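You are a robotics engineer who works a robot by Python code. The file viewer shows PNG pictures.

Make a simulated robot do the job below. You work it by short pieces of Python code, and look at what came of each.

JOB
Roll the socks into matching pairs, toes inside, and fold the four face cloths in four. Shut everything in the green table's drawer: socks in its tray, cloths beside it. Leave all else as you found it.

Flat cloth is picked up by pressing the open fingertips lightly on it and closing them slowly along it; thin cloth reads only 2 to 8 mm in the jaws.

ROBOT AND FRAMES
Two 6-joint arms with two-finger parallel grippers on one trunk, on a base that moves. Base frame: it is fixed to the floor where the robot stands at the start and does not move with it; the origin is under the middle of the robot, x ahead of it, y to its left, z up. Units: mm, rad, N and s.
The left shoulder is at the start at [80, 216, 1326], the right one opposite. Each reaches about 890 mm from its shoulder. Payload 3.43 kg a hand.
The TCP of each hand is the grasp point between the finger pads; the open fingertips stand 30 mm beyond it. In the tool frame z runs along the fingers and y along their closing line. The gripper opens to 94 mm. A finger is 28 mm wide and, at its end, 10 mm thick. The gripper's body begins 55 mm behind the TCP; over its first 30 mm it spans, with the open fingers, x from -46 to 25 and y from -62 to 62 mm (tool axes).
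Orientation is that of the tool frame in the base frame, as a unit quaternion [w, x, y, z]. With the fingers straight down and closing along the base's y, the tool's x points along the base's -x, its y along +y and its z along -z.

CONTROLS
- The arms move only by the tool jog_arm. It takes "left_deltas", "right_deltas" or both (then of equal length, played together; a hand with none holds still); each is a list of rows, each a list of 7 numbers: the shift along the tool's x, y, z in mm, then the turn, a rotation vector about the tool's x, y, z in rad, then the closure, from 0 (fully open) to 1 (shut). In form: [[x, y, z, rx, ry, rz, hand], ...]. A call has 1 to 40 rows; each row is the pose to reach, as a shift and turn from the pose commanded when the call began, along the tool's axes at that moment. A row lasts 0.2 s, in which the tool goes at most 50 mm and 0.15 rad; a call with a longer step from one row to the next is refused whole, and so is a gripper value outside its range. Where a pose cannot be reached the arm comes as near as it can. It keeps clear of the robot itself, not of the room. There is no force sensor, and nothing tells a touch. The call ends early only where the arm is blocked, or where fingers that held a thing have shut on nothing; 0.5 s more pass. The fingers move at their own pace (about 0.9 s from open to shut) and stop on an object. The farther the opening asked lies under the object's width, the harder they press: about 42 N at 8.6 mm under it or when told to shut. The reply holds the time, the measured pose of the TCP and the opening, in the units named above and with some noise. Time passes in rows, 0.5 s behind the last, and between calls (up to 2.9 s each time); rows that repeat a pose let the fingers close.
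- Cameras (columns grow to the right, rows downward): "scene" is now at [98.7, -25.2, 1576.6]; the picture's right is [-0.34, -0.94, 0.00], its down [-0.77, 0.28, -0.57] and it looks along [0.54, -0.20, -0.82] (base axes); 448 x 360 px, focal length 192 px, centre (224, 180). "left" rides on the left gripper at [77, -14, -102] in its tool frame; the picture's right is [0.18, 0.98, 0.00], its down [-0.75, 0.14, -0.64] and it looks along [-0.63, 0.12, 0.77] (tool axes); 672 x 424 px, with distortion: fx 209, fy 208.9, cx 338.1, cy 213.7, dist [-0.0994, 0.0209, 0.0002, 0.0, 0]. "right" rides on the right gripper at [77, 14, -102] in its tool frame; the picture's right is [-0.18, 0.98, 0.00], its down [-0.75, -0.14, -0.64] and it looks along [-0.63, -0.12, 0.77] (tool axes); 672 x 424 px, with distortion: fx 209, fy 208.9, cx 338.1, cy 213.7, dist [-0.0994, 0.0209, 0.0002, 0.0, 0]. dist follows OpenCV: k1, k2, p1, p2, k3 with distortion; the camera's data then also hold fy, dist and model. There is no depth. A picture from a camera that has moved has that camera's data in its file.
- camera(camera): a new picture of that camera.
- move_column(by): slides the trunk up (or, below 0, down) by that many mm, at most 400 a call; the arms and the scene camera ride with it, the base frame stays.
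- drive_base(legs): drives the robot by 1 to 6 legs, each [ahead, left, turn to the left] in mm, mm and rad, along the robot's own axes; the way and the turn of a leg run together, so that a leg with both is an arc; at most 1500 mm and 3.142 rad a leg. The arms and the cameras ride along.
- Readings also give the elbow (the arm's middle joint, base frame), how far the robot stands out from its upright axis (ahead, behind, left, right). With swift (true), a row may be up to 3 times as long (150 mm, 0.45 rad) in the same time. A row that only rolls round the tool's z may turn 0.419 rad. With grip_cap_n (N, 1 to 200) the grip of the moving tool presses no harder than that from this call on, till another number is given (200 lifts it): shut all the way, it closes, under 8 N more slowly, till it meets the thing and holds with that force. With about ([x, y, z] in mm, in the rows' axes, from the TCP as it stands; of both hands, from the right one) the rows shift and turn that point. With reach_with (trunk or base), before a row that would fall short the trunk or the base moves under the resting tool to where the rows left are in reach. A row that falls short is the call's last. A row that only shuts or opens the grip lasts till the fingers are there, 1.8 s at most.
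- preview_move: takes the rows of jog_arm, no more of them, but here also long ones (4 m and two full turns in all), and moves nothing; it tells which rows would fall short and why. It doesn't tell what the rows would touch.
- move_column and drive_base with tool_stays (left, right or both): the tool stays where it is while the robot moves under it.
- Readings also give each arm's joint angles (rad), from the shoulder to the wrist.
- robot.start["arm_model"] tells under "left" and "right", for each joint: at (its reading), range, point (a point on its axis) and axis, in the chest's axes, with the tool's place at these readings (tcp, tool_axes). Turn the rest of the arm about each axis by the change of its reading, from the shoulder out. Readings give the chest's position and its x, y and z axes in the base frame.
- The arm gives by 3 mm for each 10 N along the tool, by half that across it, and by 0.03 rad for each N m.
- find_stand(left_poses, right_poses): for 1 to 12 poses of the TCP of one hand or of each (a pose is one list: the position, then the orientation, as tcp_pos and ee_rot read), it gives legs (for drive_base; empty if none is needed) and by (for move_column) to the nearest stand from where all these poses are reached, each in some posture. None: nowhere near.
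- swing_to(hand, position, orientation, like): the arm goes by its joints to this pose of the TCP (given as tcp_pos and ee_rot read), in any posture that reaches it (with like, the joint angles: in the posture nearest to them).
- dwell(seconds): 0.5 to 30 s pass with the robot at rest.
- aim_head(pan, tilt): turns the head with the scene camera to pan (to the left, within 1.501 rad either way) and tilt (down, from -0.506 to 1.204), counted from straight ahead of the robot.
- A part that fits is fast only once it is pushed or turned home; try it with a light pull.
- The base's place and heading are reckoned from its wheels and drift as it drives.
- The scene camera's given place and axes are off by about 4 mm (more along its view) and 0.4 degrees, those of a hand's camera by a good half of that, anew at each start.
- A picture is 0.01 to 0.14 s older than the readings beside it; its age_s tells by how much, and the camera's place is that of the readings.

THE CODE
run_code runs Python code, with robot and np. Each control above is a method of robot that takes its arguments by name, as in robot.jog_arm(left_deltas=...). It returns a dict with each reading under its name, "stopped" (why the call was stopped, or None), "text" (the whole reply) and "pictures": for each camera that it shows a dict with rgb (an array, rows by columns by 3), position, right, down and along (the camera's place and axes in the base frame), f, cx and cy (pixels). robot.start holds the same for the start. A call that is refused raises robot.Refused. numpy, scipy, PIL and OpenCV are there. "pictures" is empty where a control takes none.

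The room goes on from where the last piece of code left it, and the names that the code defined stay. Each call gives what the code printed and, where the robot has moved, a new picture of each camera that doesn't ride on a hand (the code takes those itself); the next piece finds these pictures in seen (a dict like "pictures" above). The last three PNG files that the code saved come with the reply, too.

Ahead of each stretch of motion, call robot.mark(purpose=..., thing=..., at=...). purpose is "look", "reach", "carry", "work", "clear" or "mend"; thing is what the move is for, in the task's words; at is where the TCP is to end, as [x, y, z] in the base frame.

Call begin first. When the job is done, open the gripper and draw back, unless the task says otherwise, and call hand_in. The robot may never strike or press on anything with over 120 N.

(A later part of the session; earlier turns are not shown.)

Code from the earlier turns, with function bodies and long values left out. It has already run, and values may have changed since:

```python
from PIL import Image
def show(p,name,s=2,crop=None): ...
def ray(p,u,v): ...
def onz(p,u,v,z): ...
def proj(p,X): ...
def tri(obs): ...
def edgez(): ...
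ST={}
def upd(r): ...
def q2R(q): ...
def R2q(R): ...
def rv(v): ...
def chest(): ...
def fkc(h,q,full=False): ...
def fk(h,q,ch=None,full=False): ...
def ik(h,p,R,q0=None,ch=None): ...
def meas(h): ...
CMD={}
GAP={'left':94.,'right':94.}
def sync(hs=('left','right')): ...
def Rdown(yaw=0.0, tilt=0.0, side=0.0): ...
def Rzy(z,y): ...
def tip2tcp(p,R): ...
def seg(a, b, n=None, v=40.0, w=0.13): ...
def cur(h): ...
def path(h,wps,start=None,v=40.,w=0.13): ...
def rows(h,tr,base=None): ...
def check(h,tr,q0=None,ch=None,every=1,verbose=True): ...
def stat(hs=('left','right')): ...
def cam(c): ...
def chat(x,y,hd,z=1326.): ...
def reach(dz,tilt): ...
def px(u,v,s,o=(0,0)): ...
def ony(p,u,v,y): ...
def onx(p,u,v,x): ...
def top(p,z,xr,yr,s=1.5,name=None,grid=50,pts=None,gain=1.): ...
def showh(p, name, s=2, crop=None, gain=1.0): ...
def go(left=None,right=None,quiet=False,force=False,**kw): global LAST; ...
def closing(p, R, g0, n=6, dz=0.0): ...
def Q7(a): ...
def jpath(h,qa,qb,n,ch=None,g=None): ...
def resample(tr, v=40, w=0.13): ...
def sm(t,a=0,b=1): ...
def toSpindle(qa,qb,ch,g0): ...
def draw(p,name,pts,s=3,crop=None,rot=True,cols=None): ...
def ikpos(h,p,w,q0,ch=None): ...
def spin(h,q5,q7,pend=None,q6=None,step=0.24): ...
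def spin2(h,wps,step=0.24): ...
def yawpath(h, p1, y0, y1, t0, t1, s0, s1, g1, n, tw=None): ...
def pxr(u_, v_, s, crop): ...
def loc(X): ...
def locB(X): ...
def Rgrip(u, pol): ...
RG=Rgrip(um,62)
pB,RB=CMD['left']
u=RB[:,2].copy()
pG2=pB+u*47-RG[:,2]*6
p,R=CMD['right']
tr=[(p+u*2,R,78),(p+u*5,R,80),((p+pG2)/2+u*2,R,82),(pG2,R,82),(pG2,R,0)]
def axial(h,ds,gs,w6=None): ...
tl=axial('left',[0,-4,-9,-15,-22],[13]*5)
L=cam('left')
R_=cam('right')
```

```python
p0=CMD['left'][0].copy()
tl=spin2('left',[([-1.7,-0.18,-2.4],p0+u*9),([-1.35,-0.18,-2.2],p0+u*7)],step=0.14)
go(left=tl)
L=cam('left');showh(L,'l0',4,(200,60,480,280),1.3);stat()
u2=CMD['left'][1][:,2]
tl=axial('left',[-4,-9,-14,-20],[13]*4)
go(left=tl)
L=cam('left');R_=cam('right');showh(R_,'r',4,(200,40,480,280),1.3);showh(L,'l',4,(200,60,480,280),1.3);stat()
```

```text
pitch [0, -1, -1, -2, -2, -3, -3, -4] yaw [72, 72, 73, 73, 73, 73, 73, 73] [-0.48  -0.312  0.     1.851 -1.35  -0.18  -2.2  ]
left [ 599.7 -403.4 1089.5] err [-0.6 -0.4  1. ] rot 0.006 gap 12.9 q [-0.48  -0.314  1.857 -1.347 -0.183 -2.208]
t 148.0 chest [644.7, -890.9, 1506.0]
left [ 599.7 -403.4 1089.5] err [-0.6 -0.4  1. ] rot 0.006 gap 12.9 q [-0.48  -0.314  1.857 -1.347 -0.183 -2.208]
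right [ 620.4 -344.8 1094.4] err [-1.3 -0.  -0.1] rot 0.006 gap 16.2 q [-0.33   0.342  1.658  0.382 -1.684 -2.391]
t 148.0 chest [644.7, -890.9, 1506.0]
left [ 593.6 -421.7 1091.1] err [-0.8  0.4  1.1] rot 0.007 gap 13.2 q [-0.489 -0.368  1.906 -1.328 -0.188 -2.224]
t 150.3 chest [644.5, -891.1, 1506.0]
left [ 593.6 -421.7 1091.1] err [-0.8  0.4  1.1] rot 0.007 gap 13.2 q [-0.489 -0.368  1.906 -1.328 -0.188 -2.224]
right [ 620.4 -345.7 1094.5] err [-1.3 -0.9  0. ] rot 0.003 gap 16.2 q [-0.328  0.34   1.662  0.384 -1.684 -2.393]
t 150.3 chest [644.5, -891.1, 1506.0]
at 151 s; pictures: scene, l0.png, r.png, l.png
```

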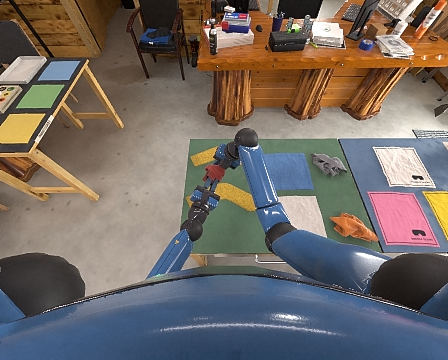

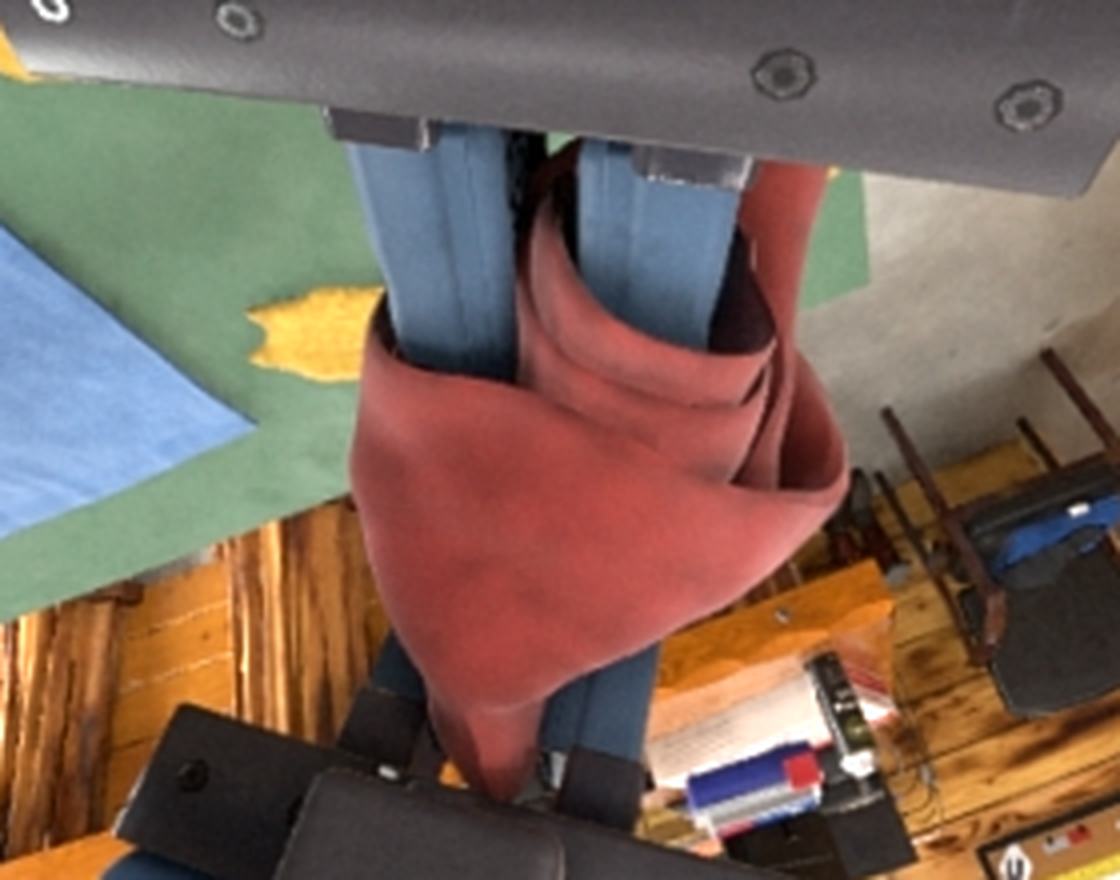

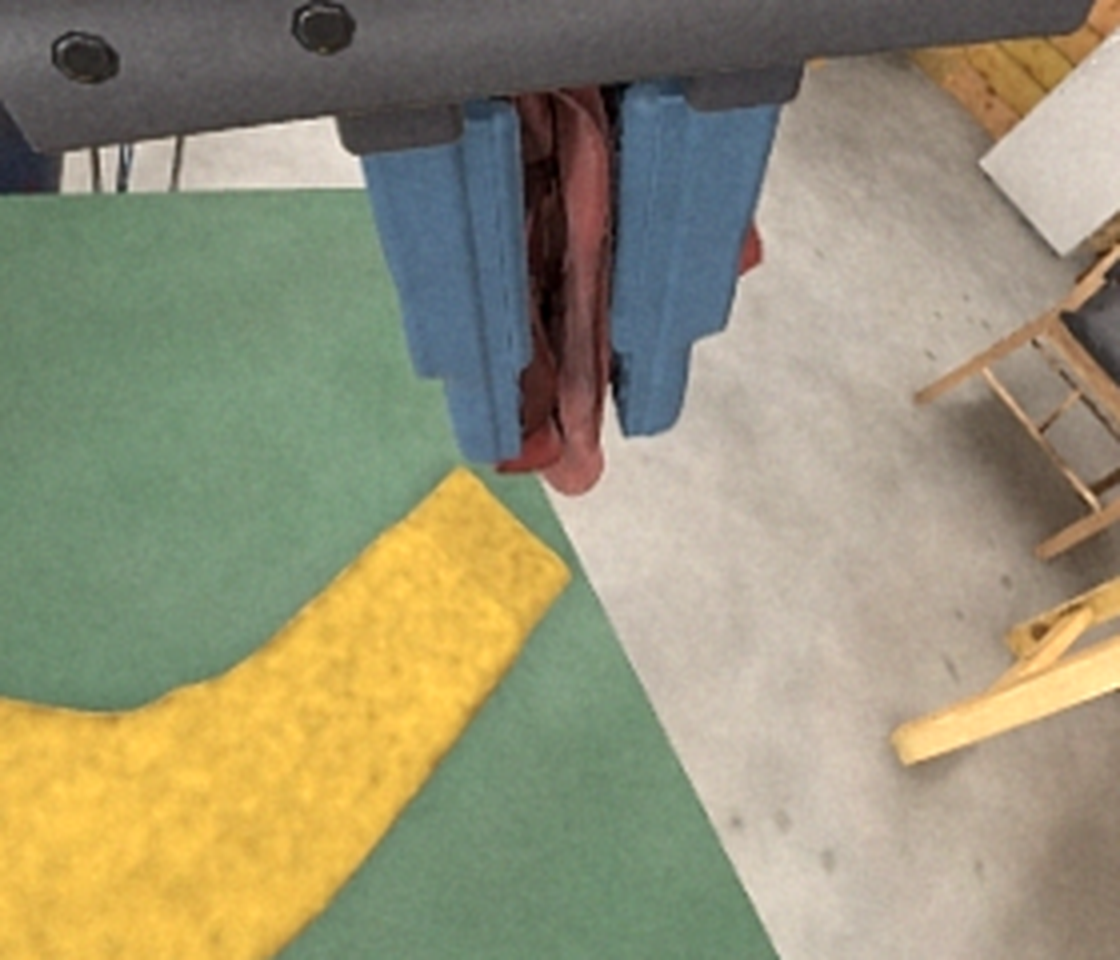

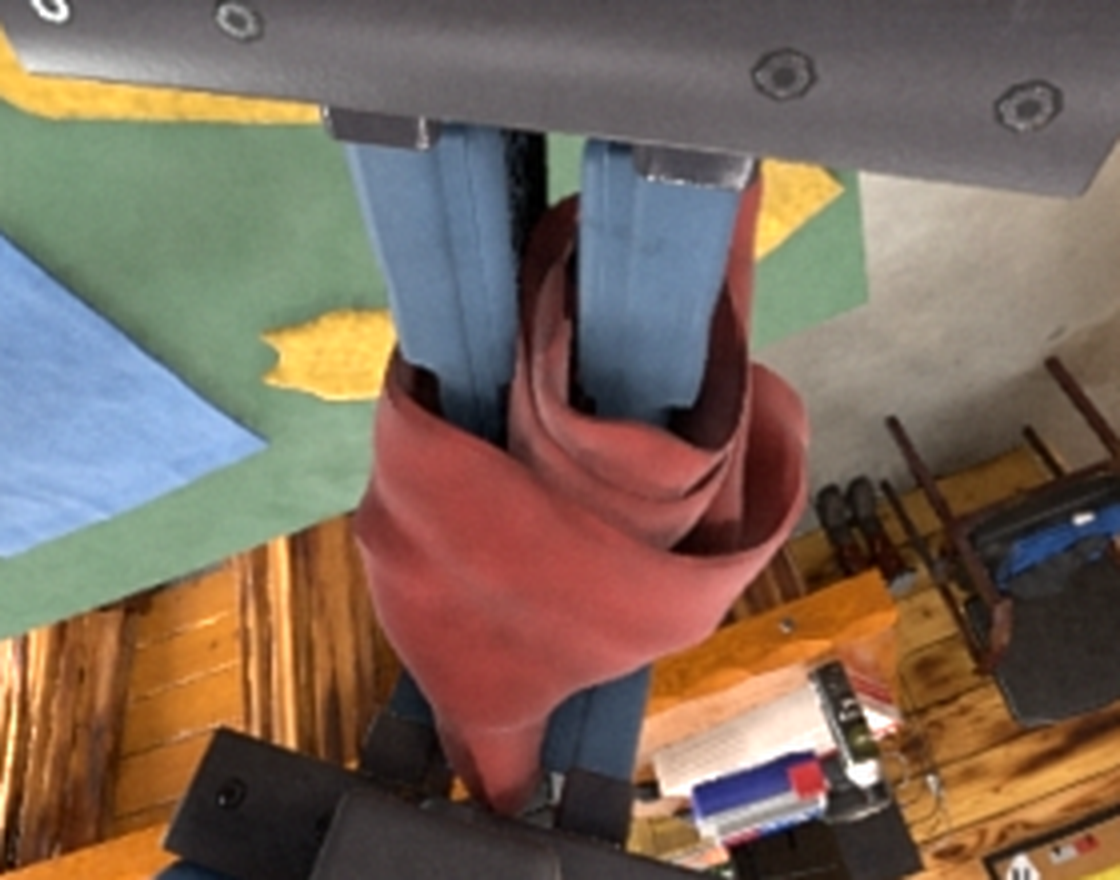

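```python
tl=axial('left',[-5,-11,-18,-27,-38,-52],[13,13,13,13,13,14])
go(left=tl)
L=cam('left');R_=cam('right');S=cam('scene');showh(R_,'r',4,(200,40,480,280),1.3);showh(L,'l',5,(220,20,460,220),1.3);show(S,'s',14,(180,140,255,210));stat()
```

```text
left [ 577.8 -471.2 1094.8] err [-0.8  0.3  0.8] rot 0.008 gap 13.2 q [-0.515 -0.515  2.023 -1.36  -0.19  -2.189]
t 152.4 chest [644.7, -890.7, 1506.0]
left [ 577.8 -471.2 1094.8] err [-0.8  0.3  0.8] rot 0.008 gap 13.2 q [-0.515 -0.515  2.023 -1.36  -0.19  -2.189]
right [ 620.6 -345.1 1094.6] err [-1.1 -0.3  0.1] rot 0.003 gap 16.2 q [-0.328  0.342  1.662  0.386 -1.684 -2.395]
t 152.4 chest [644.7, -890.7, 1506.0]
at 153 s; pictures: scene, r.png, l.png, s.png
```

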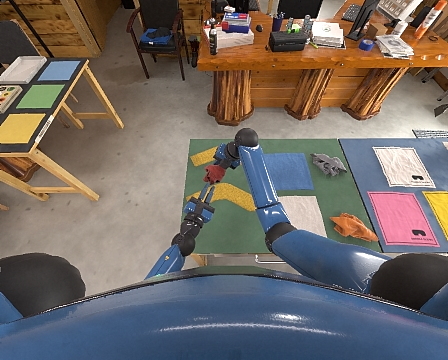

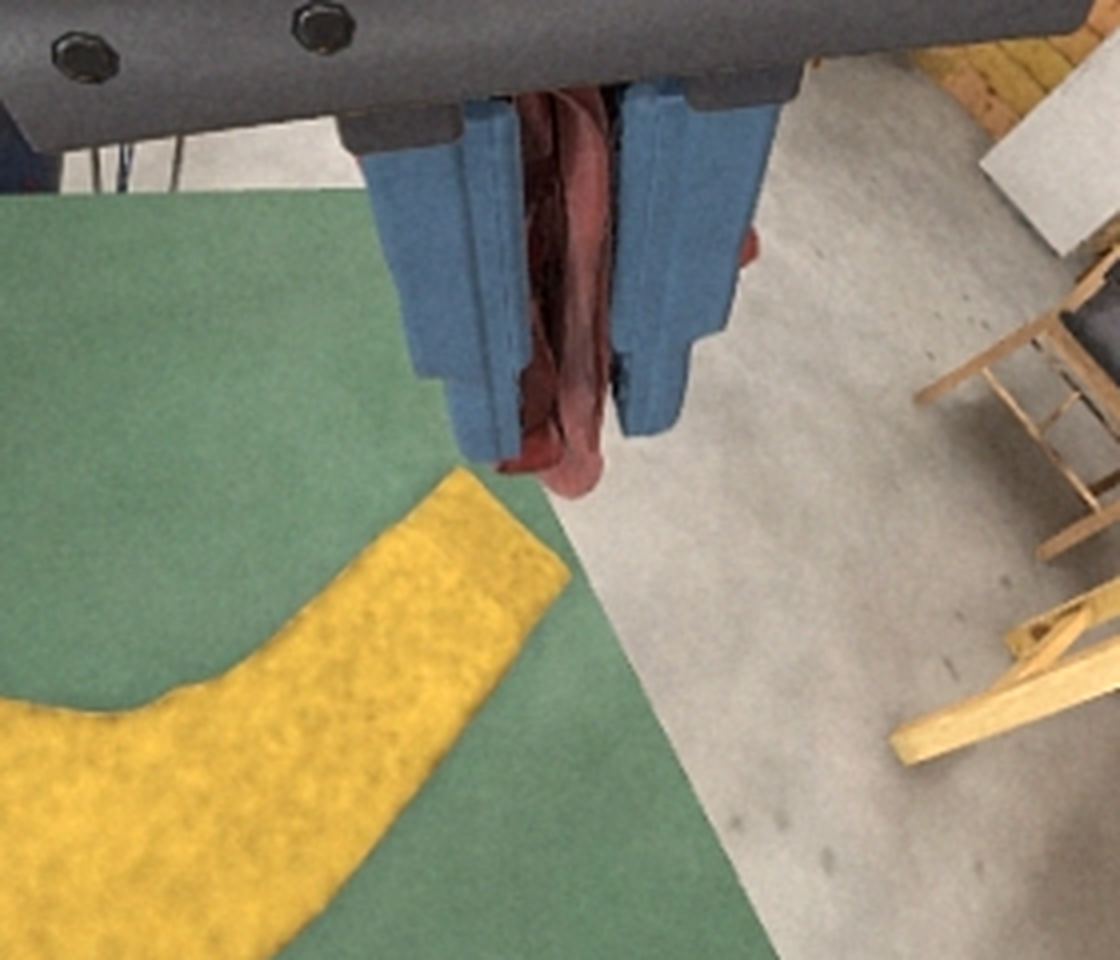

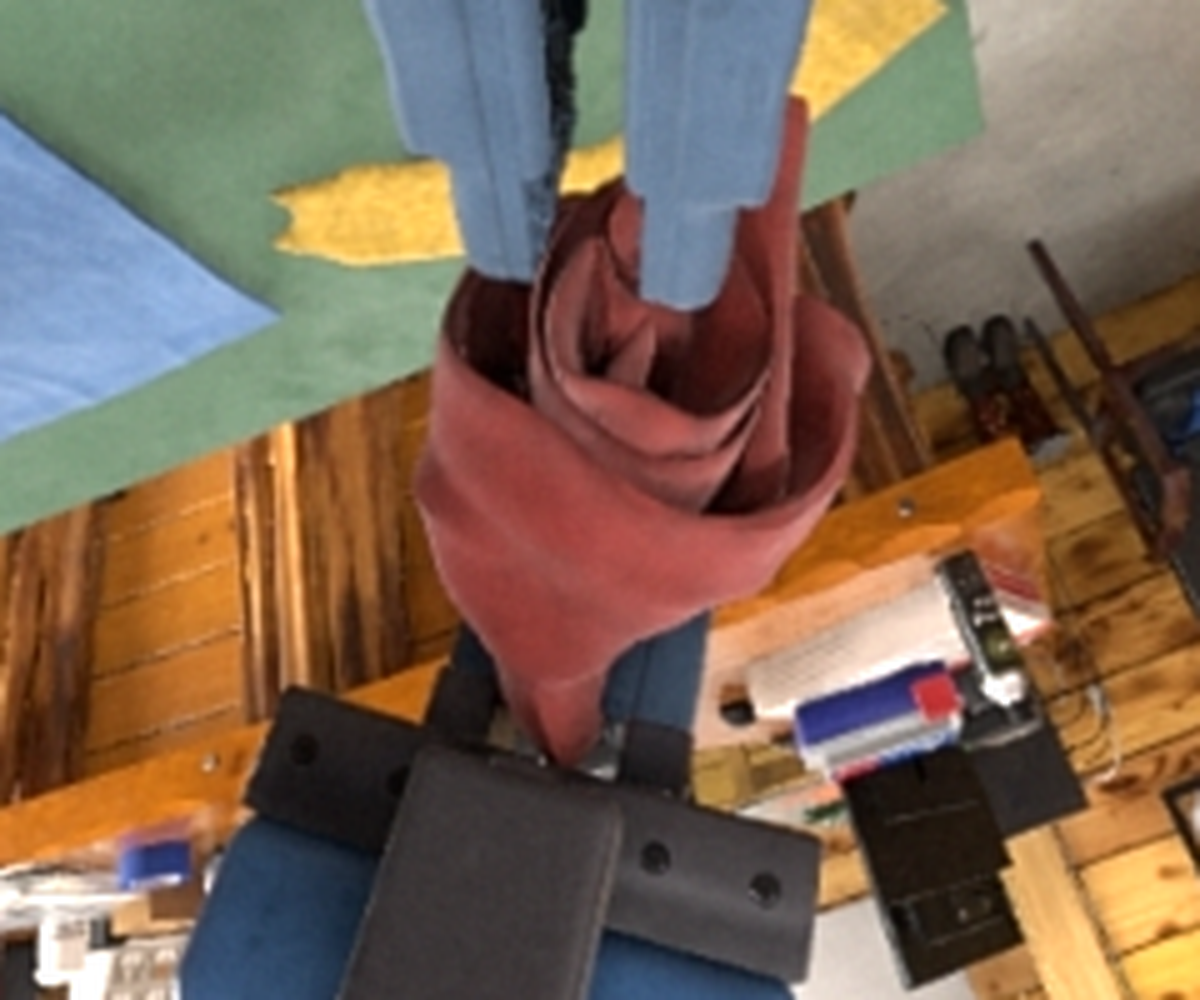

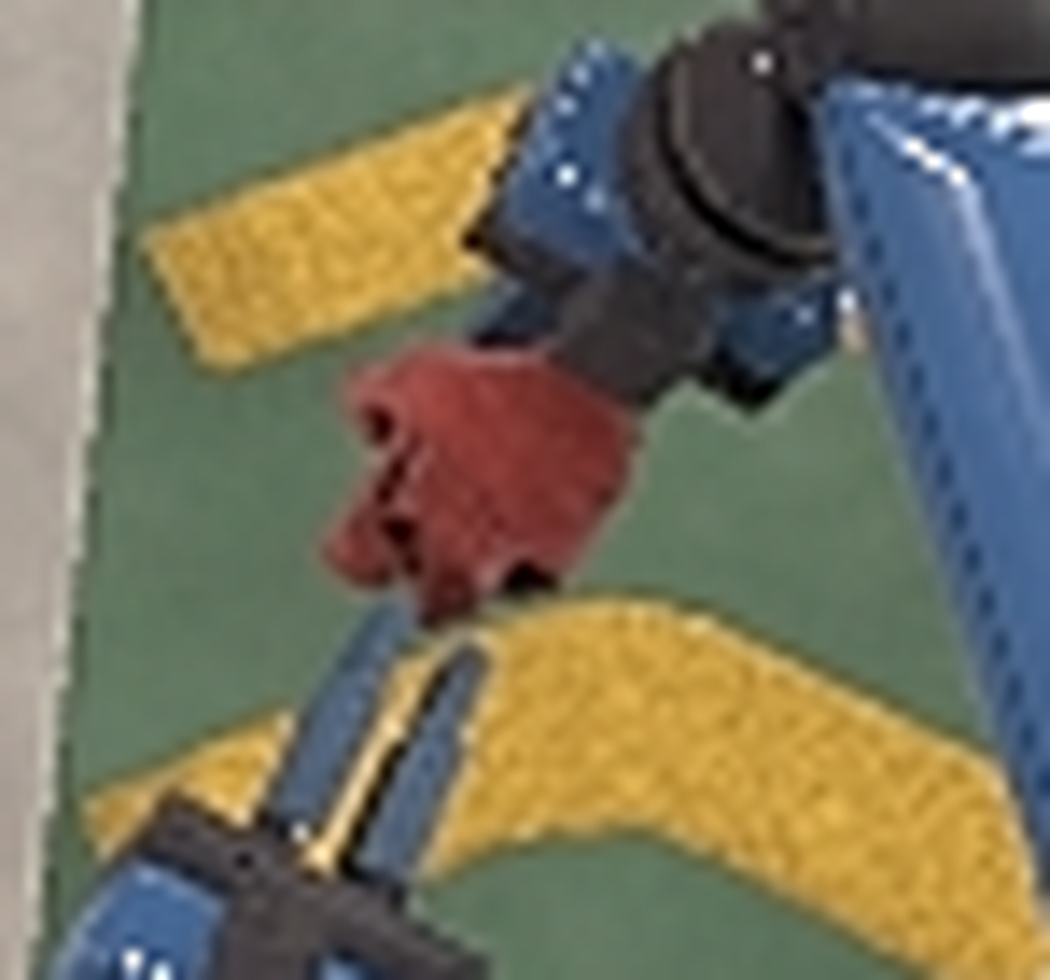

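```python
c0,C0=chest();chL=(c0+[0,0,-200],C0)
Rput=Rgrip(np.array([0,1.,0]),108)
pput=np.array([812,-535,842.])
print(ik('right',pput,Rput,None,chL),ik('right',pput+[22,0,25],Rput,None,chL))
RlY=Rdown(105,35);RrY=Rdown(75,35)
for h,tip,R in(('left',[481,-111,801],RlY),('right',[795,-123,801],RrY)):
    print(h,ik(h,tip2tcp(tip,R),R,Q7([0,.6,1,0,-1,0]),chL))
    for d in([0,-60,100],[0,-170,110],[0,-272,8]): print('   ',ik(h,tip2tcp(np.array(tip)+d,R),R,Q7([0,.6,1,0,-1,0]),chL))
print(ik('right',[795,-378,830],Rdown(61),Q7([0,.6,1,0,-1,0]),chL))
qL,e=ik('left',[440,-300,1100],RlY,Q7([0,.3,1.6,0,-1.3,0.3]));print(qL,e)
def fromSpindle(qa,qb,g0,g1):
    out=[]
    for t in np.linspace(0,1,400):
        s=np.array([sm(t,0,.5),sm(t,.3,1),0,sm(t,.3,1),sm(t,0,.6),sm(t,.35,1),sm(t,.0,1)])
        out.append((*fk('left',qa+(qb-qa)*s),g0+(g1-g0)*t))
    return out
tl=resample(fromSpindle(np.array(ST['left_joint angles']),qL,13,38),45,0.28);print(np.array([t[0] for t in tl]).round())
```

```text
(array([-0.38 , -0.161,  0.   ,  2.127, -0.33 , -2.007, -2.904]), 13.273300995919858) (array([-0.308, -0.187,  0.   ,  2.217, -0.346, -2.007, -2.998]), 22.276171672159553)
left (array([-0.152,  0.703,  0.   ,  0.794, -0.288, -0.947,  0.516]), 0.0007220608009568253)
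    (array([-0.17 ,  0.51 ,  0.   ,  1.447, -0.246, -1.396,  0.404]), 0.00043140353805257815)
    (array([-0.215,  0.24 ,  0.   ,  1.902, -0.266, -1.585,  0.396]), 0.0005629549690221991)
    (array([-0.285, -0.112,  0.   ,  1.986, -0.31 , -1.346,  0.533]), 0.000729051994828379)
right (array([-0.177,  0.657,  0.   ,  0.879, -0.296, -0.991,  0.533]), 0.0006330968302051689)
    (array([-0.198,  0.483,  0.   ,  1.493, -0.261, -1.42 ,  0.426]), 0.0004563141604366798)
    (array([-0.252,  0.218,  0.   ,  1.933, -0.286, -1.602,  0.424]), 0.0005853832581880961)
    (array([-0.336, -0.133,  0.   ,  2.007, -0.337, -1.361,  0.582]), 0.0007781279200396022)
(array([-0.149,  0.251,  0.   ,  1.659,  0.   , -1.91 ,  0.656]), 0.0006393139097024563)
[-0.105  0.177  0.     1.868 -0.208 -1.468  0.326] 0.0002065135717665765
[[ 555. -463. 1090.]
 [ 534. -457. 1085.]
 [ 516. -452. 1081.]
 [ 499. -449. 1077.]
 [ 484. -446. 1074.]
 [ 472. -438. 1075.]
 [ 462. -428. 1075.]
 [ 454. -415. 1074.]
 [ 451. -399. 1071.]
 [ 452. -380. 1068.]
 [ 451. -357. 1067.]
 [ 447. -336. 1068.]
 [ 444. -319. 1073.]
 [ 441. -306. 1084.]
 [ 440. -300. 1100.]]
at 153 s; pictures: none, as the robot has not moved
```

```python
up_=np.array([np.cos(np.radians(80)),np.sin(np.radians(80)),0]);rp_=np.cross(up_,[0,0,1.])
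Rput=Rgrip(up_,108);pput=np.array([815,-535,845.])
robot.mark(purpose='carry',thing='red roll to the front of the table',at=[float(x) for x in pput])
p,R=CMD['right']
tr=path('right',[(p+[6,4,0],None,0,1),(p+[35,0,-10],None,0,1),(pput+rp_*26+[0,0,50],Rput,0,10),(pput+rp_*16+[0,0,18],Rput,0,2),(pput+rp_*6+[0,0,6],Rput,0,1),(pput,Rput,0,1)])
go(tl,tr,swift=True)
L=cam('left');R_=cam('right');S=cam('scene');showh(R_,'r',2,None,1.3);showh(L,'l',2,None,1.3);show(S,'s',8,(200,170,320,270))
```

```text
left [ 438.8 -300.5 1101.1] err [-1.2 -0.5  1.1] rot 0.005 gap 38.1 q [-0.103  0.178  1.871 -0.206 -1.471  0.326]
right [ 814.7 -535.5  845.9] err [-0.3 -0.5  0.9] rot 0.006 gap 15.9 q [-0.356 -0.098  1.464 -0.267 -1.527 -2.578]
t 156.6 chest [644.4, -891.4, 1506.0]
at 159 s; pictures: scene, r.png, l.png, s.png
```

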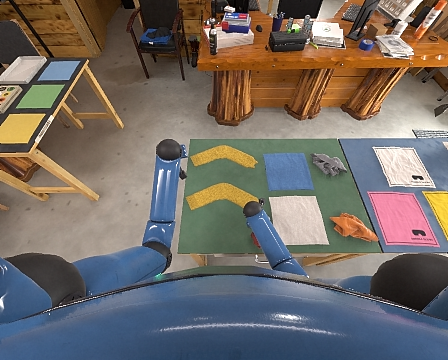

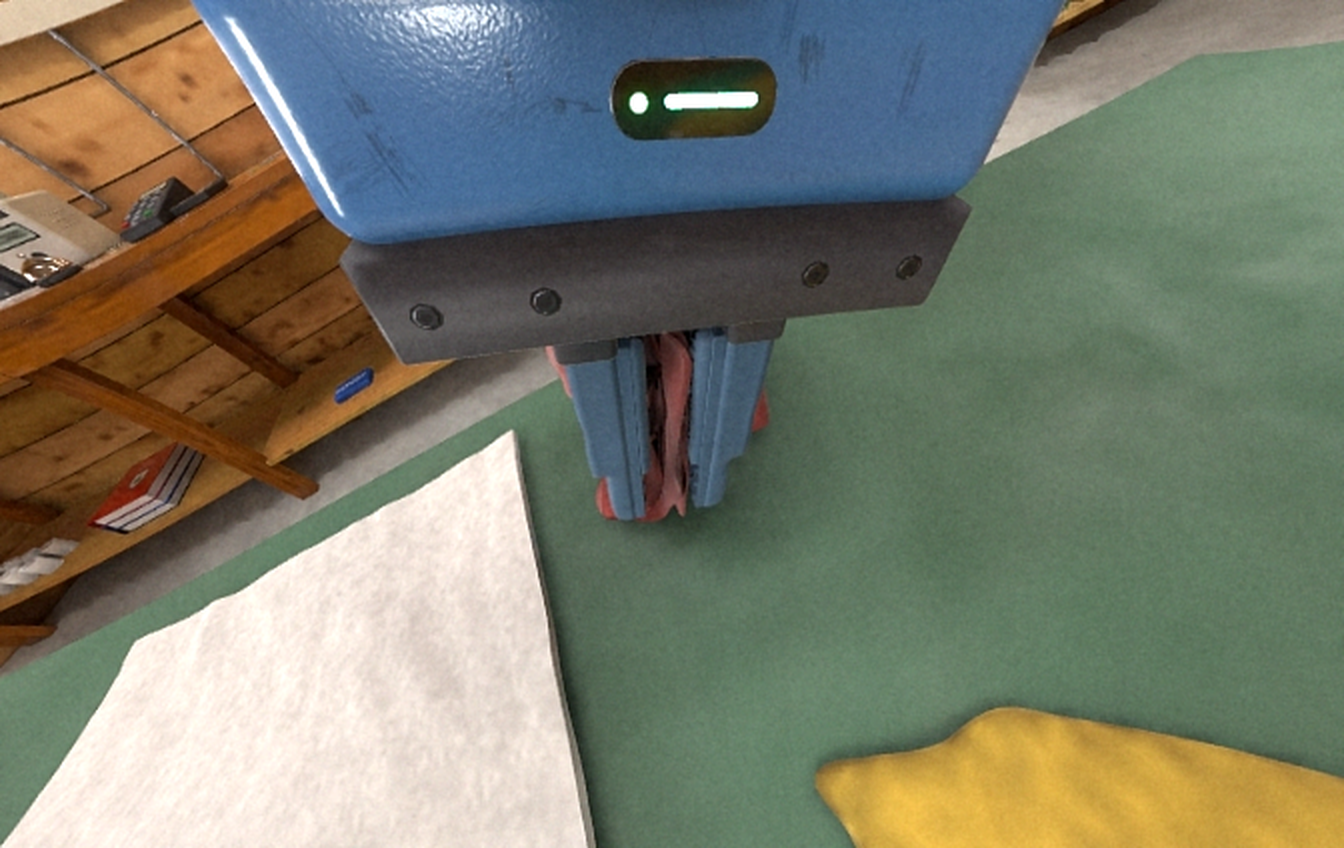

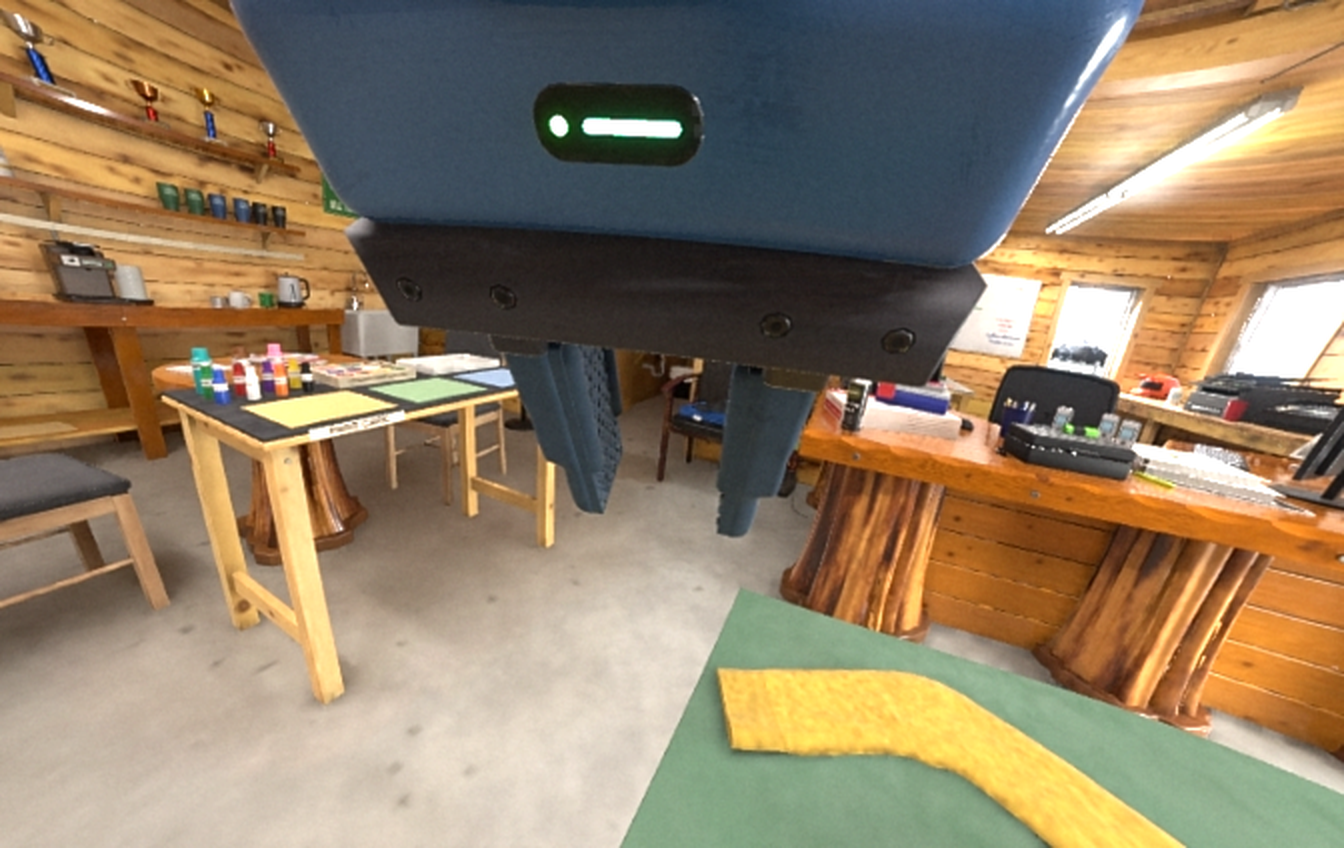

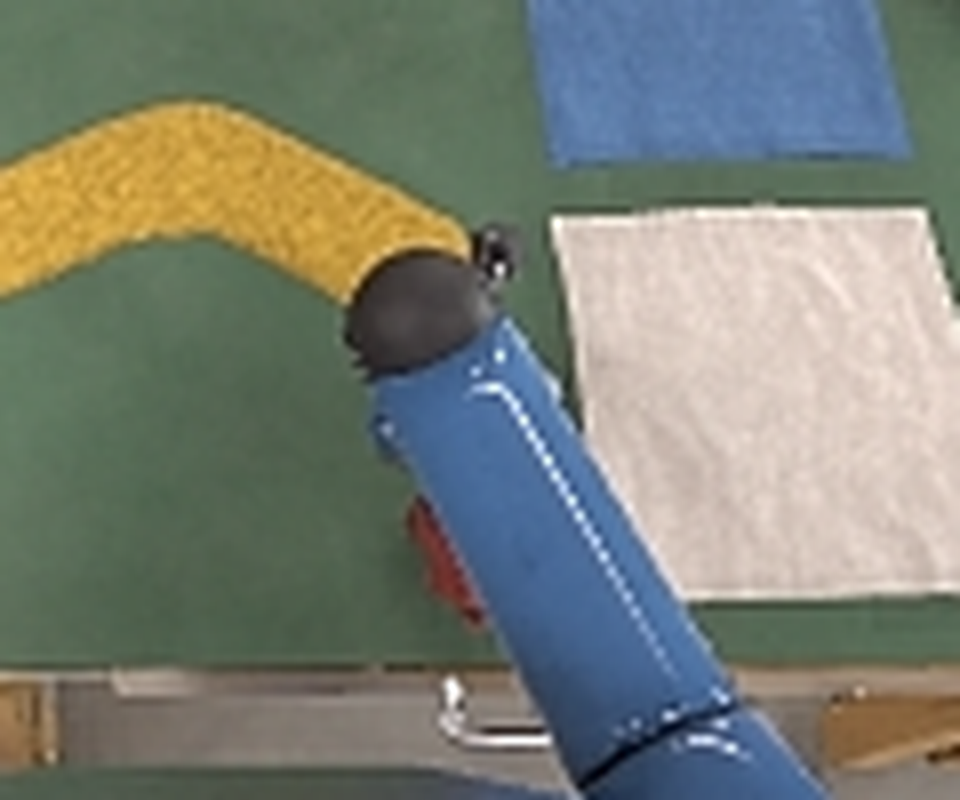

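```python
robot.mark(purpose='clear',thing='red roll',at=[825,-480,900])
p,R=CMD['right']
tr=path('right',[(p+[0,0,-4]-rp_*2,None,18,1),(p+[0,0,-2]-rp_*2,None,40,2),(p+[0,0,2]+up_*6,None,62,2),(p+up_*35+[0,0,12],None,66,2),(p+up_*70+[0,0,30],None,80,2)])
go(right=tr,grip_cap_n=200)
R_=cam('right');S=cam('scene');showh(R_,'r',5,(220,60,460,260),1.4);show(S,'s',12,(225,205,295,265))
```

```text
right [ 826.7 -465.9  875.5] err [-0.5  0.2  0.5] rot 0.008 gap 80.1 q [-0.265  0.063  1.384 -0.288 -1.59  -2.686]
t 161.7 chest [644.7, -890.7, 1506.0]
at 162 s; pictures: scene, r.png, s.png
```

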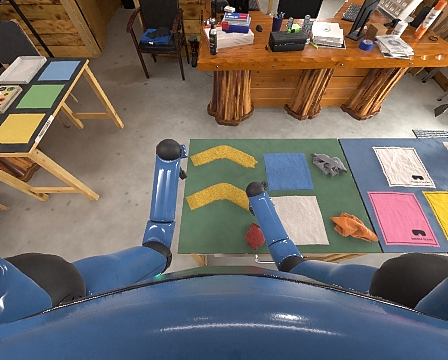

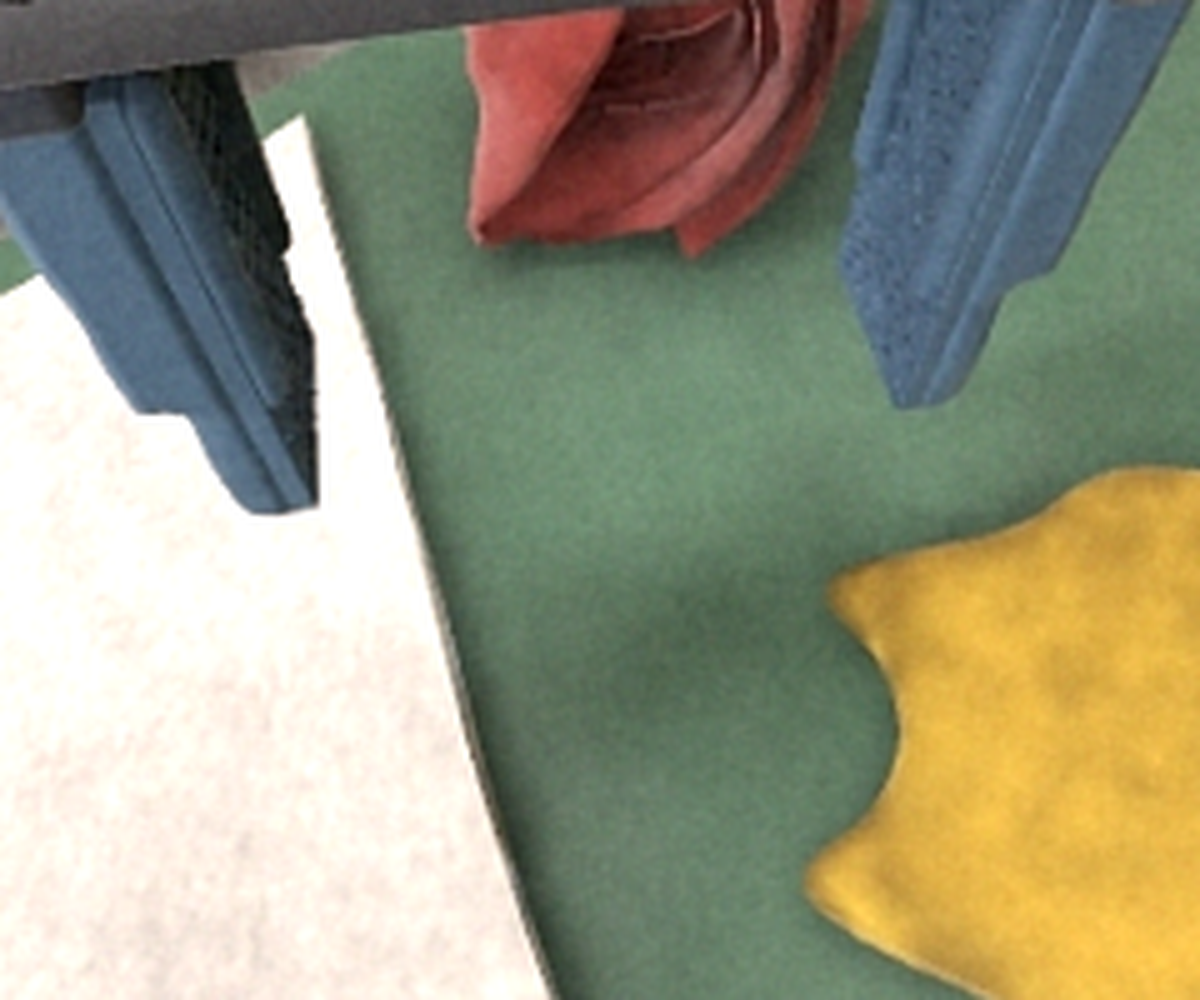

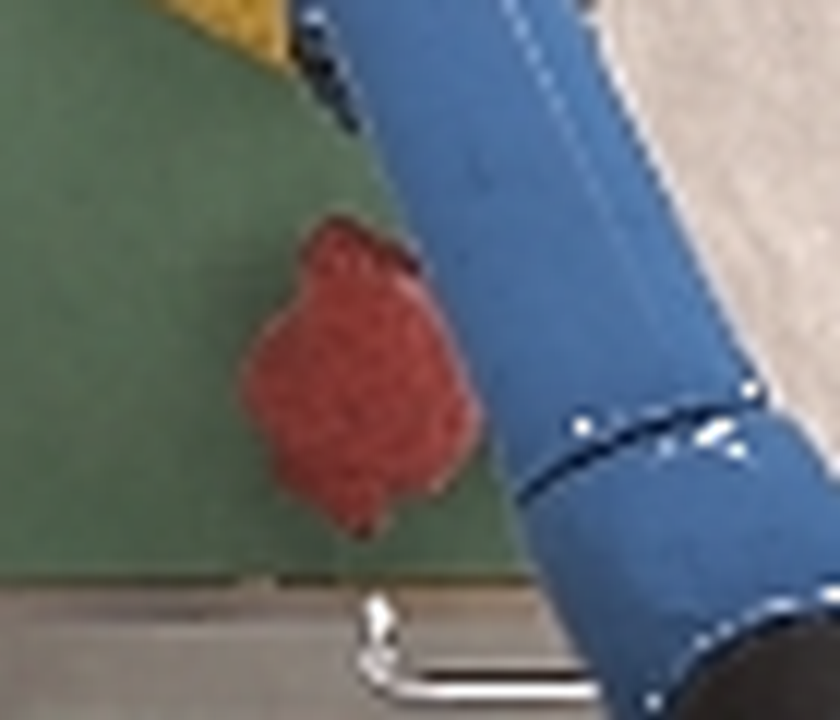

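```python
robot.mark(purpose='reach',thing='far yellow sock, toe and cuff',at=[790,-140,826])
tr=path('right',[([822,-450,960],Rdown(80,0,0)@rv([0,0,np.pi]),70,3)])
go(right=tr)
R_=cam('right');showh(R_,'r',7,(260,100,420,250),1.4)
p0=CMD['right'][0];tr=[]
for t in np.arange(1,13)/12:
    tr.append((p0+(np.array([785,-290,1100])-p0)*t,Rdown(75,35*t)@rv([0,0,-np.radians(185*(1-t))]),70+(38-70)*t))
go(right=tr,swift=True)
r=upd(robot.move_column(by=-200));sync();stat()
L=cam('left');R_=cam('right');S=cam('scene')
a=top(L,807,(400,600),(-200,0),3,grid=20);b=top(R_,807,(700,900),(-200,0),3,grid=20)
Image.fromarray(np.hstack([a,b])).save('t.png');top(S,806,(400,900),(-660,50),1.5,'s')
```

```text
right [ 821.4 -450.1  960.9] err [-0.6 -0.1  0.9] rot 0.000 gap 69.9 q [-0.106  0.019  1.737  0.    -1.754 -2.861]
t 163.5 chest [644.7, -890.8, 1506.0]
right [ 783.9 -289.9 1100.1] err [-1.1  0.1  0.1] rot 0.003 gap 37.8 q [-0.255  0.232  1.794 -0.29  -1.482  0.461]
t 166.4 chest [644.7, -890.8, 1506.0]
left [ 438.9 -300.4  901.5] err [0. 0. 0.] rot 0.000 gap 38.1 q [-0.103  0.176  1.871 -0.208 -1.47   0.325]
right [ 784.1 -290.2  901.1] err [0. 0. 0.] rot 0.000 gap 37.8 q [-0.255  0.232  1.794 -0.29  -1.484  0.459]
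t 169.4 chest [644.7, -891.4, 1306.3]
at 169 s; pictures: scene, r.png, t.png, s.png
```

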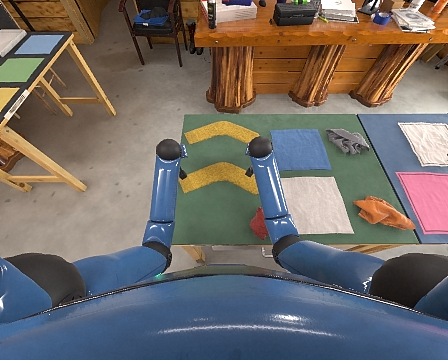

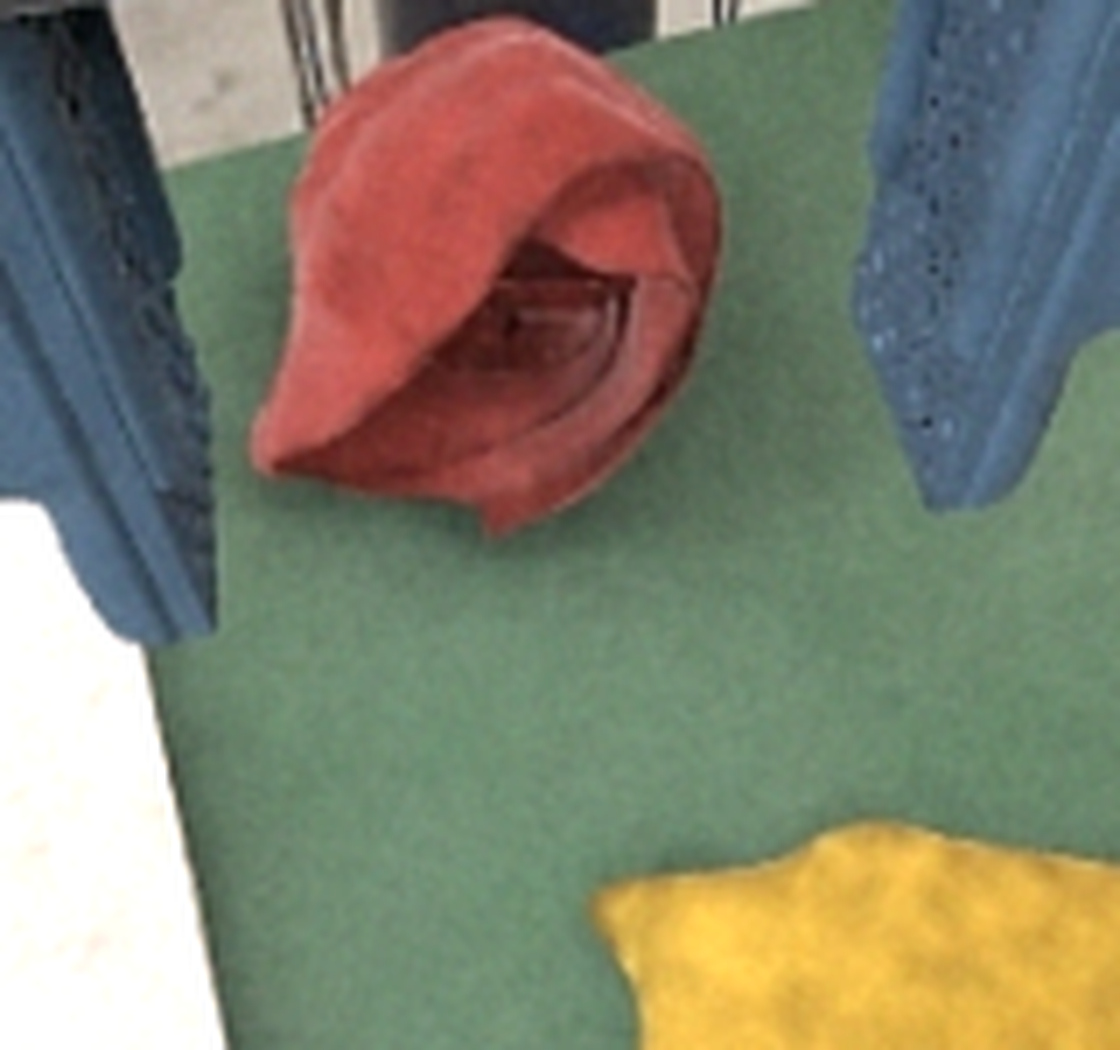

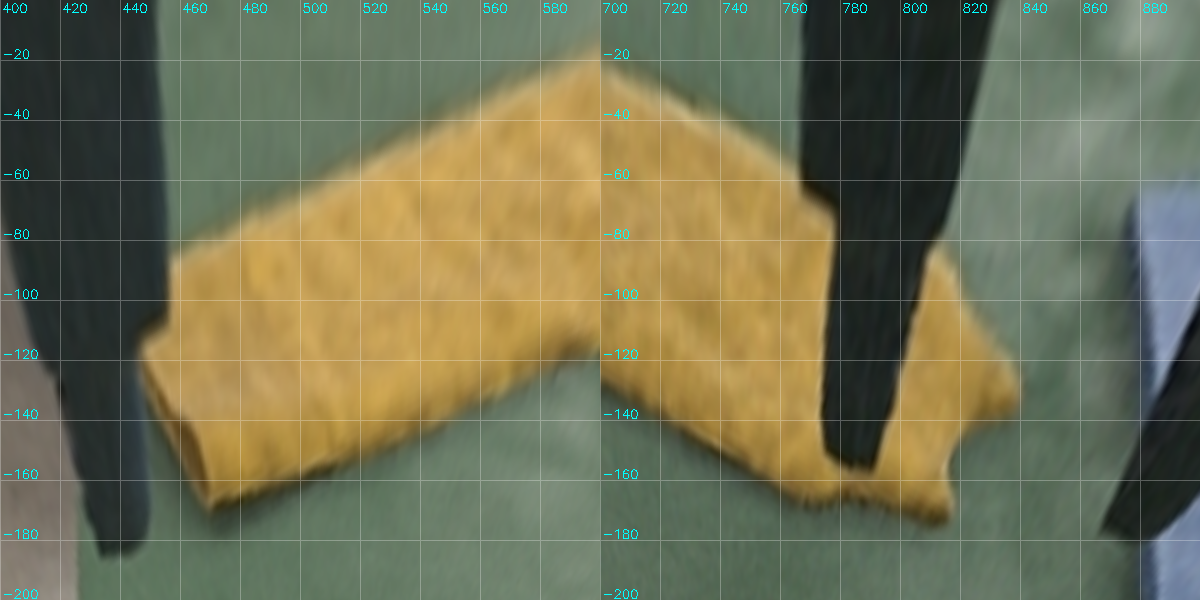

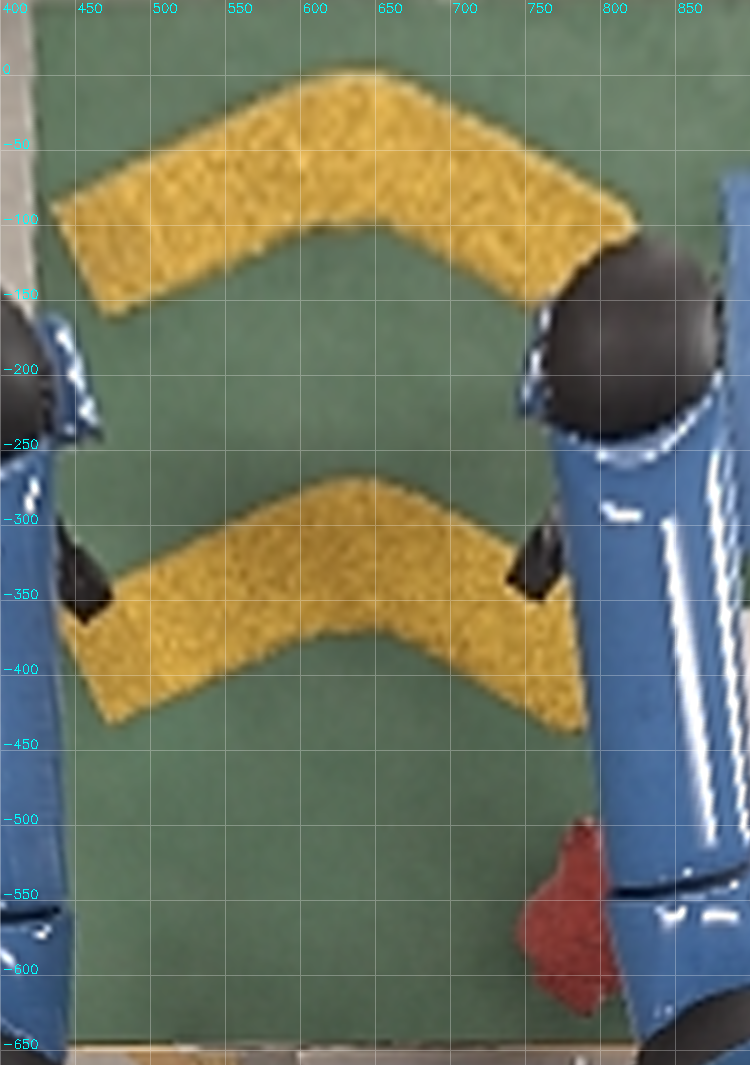

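```python
tipl=np.array([479,-108,806.5]);tipr=np.array([797,-120,806.5])
tl=path('left',[(tip2tcp(tipl+[0,-15,32],RlY),RlY,36,5),(tip2tcp(tipl+[0,0,8],RlY),None,36,2),(tip2tcp(tipl,RlY),None,36,2)])
tr=path('right',[(tip2tcp(tipr+[0,-15,32],RrY),RrY,36,5),(tip2tcp(tipr+[0,0,8],RrY),None,36,2),(tip2tcp(tipr,RrY),None,36,2)])
go(tl,tr)
L=cam('left');R_=cam('right')
def two(a,b,name,crop=(220,90,460,240),s=3,gain=1.2):
    ims=[np.array(Image.fromarray(np.clip(p['rgb']*gain,0,255).astype(np.uint8)).crop(crop).resize((int((crop[2]-crop[0])*s),int((crop[3]-crop[1])*s)),Image.LANCZOS).rotate(180)) for p in (a,b)]
    Image.fromarray(np.hstack(ims)).save(name+'.png')
two(L,R_,'lr')
```

```text
left [ 483.4 -124.5  834.8] err [-0.1  0.1  3.7] rot 0.006 gap 35.1 q [-0.15   0.716  0.794 -0.29  -0.958  0.513]
right [ 792.6 -136.6  834.3] err [0.1 0.  3.2] rot 0.004 gap 34.8 q [-0.173  0.667  0.883 -0.291 -1.     0.522]
t 171.4 chest [644.7, -893.0, 1306.5]
at 171 s; pictures: scene, lr.png
```

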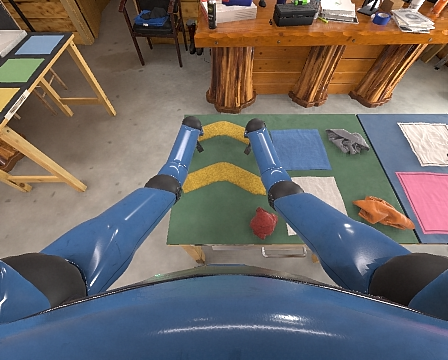

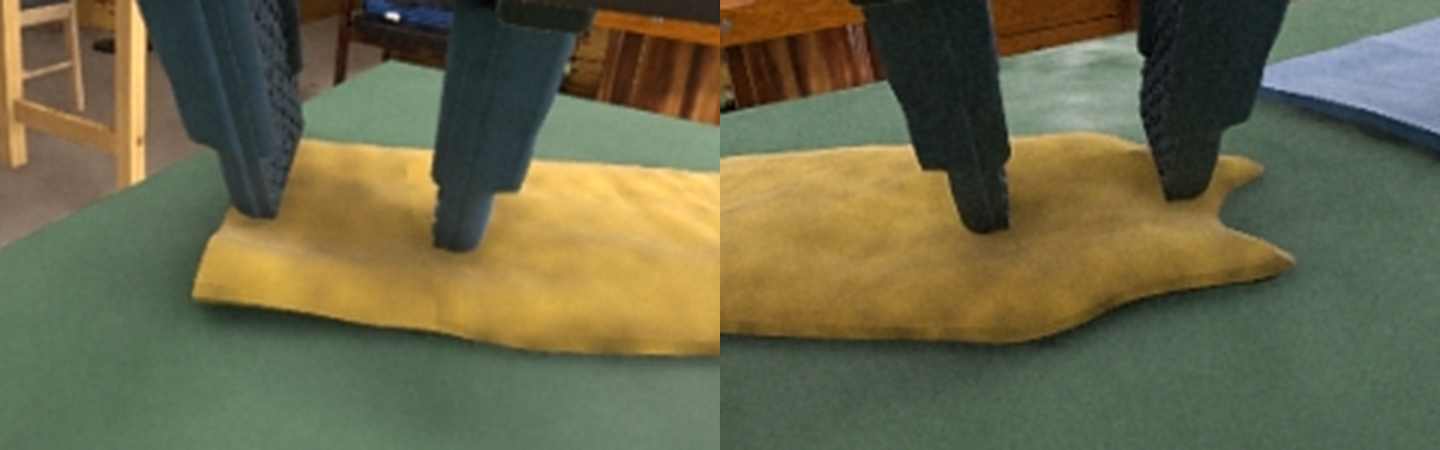

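```python
def sweep(h,d,g0=None,n=5,dz=0.,frac=1.0):
    # close while the TCP drifts along d, so that the finger on that side stands still
    p,R=CMD[h];g0=GAP[h] if g0 is None else g0;d=np.array(d,float);d/=np.linalg.norm(d);L_=(g0-5)/2*frac
    out=[(p+d*L_*k/n+[0,0,dz*k/n],R,g0+(4-g0)*k/n) for k in range(1,n+1)]
    return out+[(out[-1][0],R,0.)]
go(sweep('left',-RlY[:,1],dz=1),sweep('right',RrY[:,1],dz=1))
L=cam('left');R_=cam('right');two(L,R_,'lr0')
assert ST['left_finger_gap']>1.5 and ST['right_finger_gap']>1.5
pl=CMD['left'][0].copy();pr=CMD['right'][0].copy();print(pl,pr)
robot.mark(purpose='carry',thing='yellow sock onto its mate',at=[float(x) for x in pr+[-8,-268,6]])
way=[(-4,30),(-14,65),(-35,95),(-70,112),(-110,116),(-145,112),(-168,100),(-192,84),(-222,64),(-248,40),(-265,20),(-270,9)]
tl=[(pl+[-2-8*k/11,dy-2*k/11,dz],RlY,0.) for k,(dy,dz) in enumerate(way)]
tr=[(pr+[2-10*k/11,dy+3*k/11,dz],RrY,0.) for k,(dy,dz) in enumerate(way)]
go(tl,tr)
L=cam('left');R_=cam('right');S=cam('scene');two(L,R_,'lr',(120,40,560,240),1.7);top(S,808,(400,900),(-560,-200),2.2,'t')
```

```text
left [ 498.5 -120.3  834.8] err [0.1 0.3 2.7] rot 0.002 gap 3.0 q [-0.173  0.749  0.737 -0.302 -0.942  0.543]
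right [ 777.7 -132.2  834.3] err [0.1 0.4 2.2] rot 0.008 gap 2.4 q [-0.197  0.695  0.831 -0.314 -0.983  0.562]
t 173.5 chest [644.8, -892.5, 1306.3]
[ 498.425 -120.609  832.075] [ 777.575 -132.609  832.075]
left [ 488.4 -393.   841.1] err [-0.  -0.4  0. ] rot 0.003 gap 3.0 q [-0.286 -0.087  1.986 -0.309 -1.374  0.525]
right [ 769.3 -400.3  840.4] err [-0.3 -0.7 -0.7] rot 0.002 gap 2.4 q [-0.387 -0.08   1.976 -0.361 -1.396  0.623]
t 176.4 chest [644.6, -890.9, 1306.3]
at 177 s; pictures: scene, lr0.png, lr.png, t.png
```

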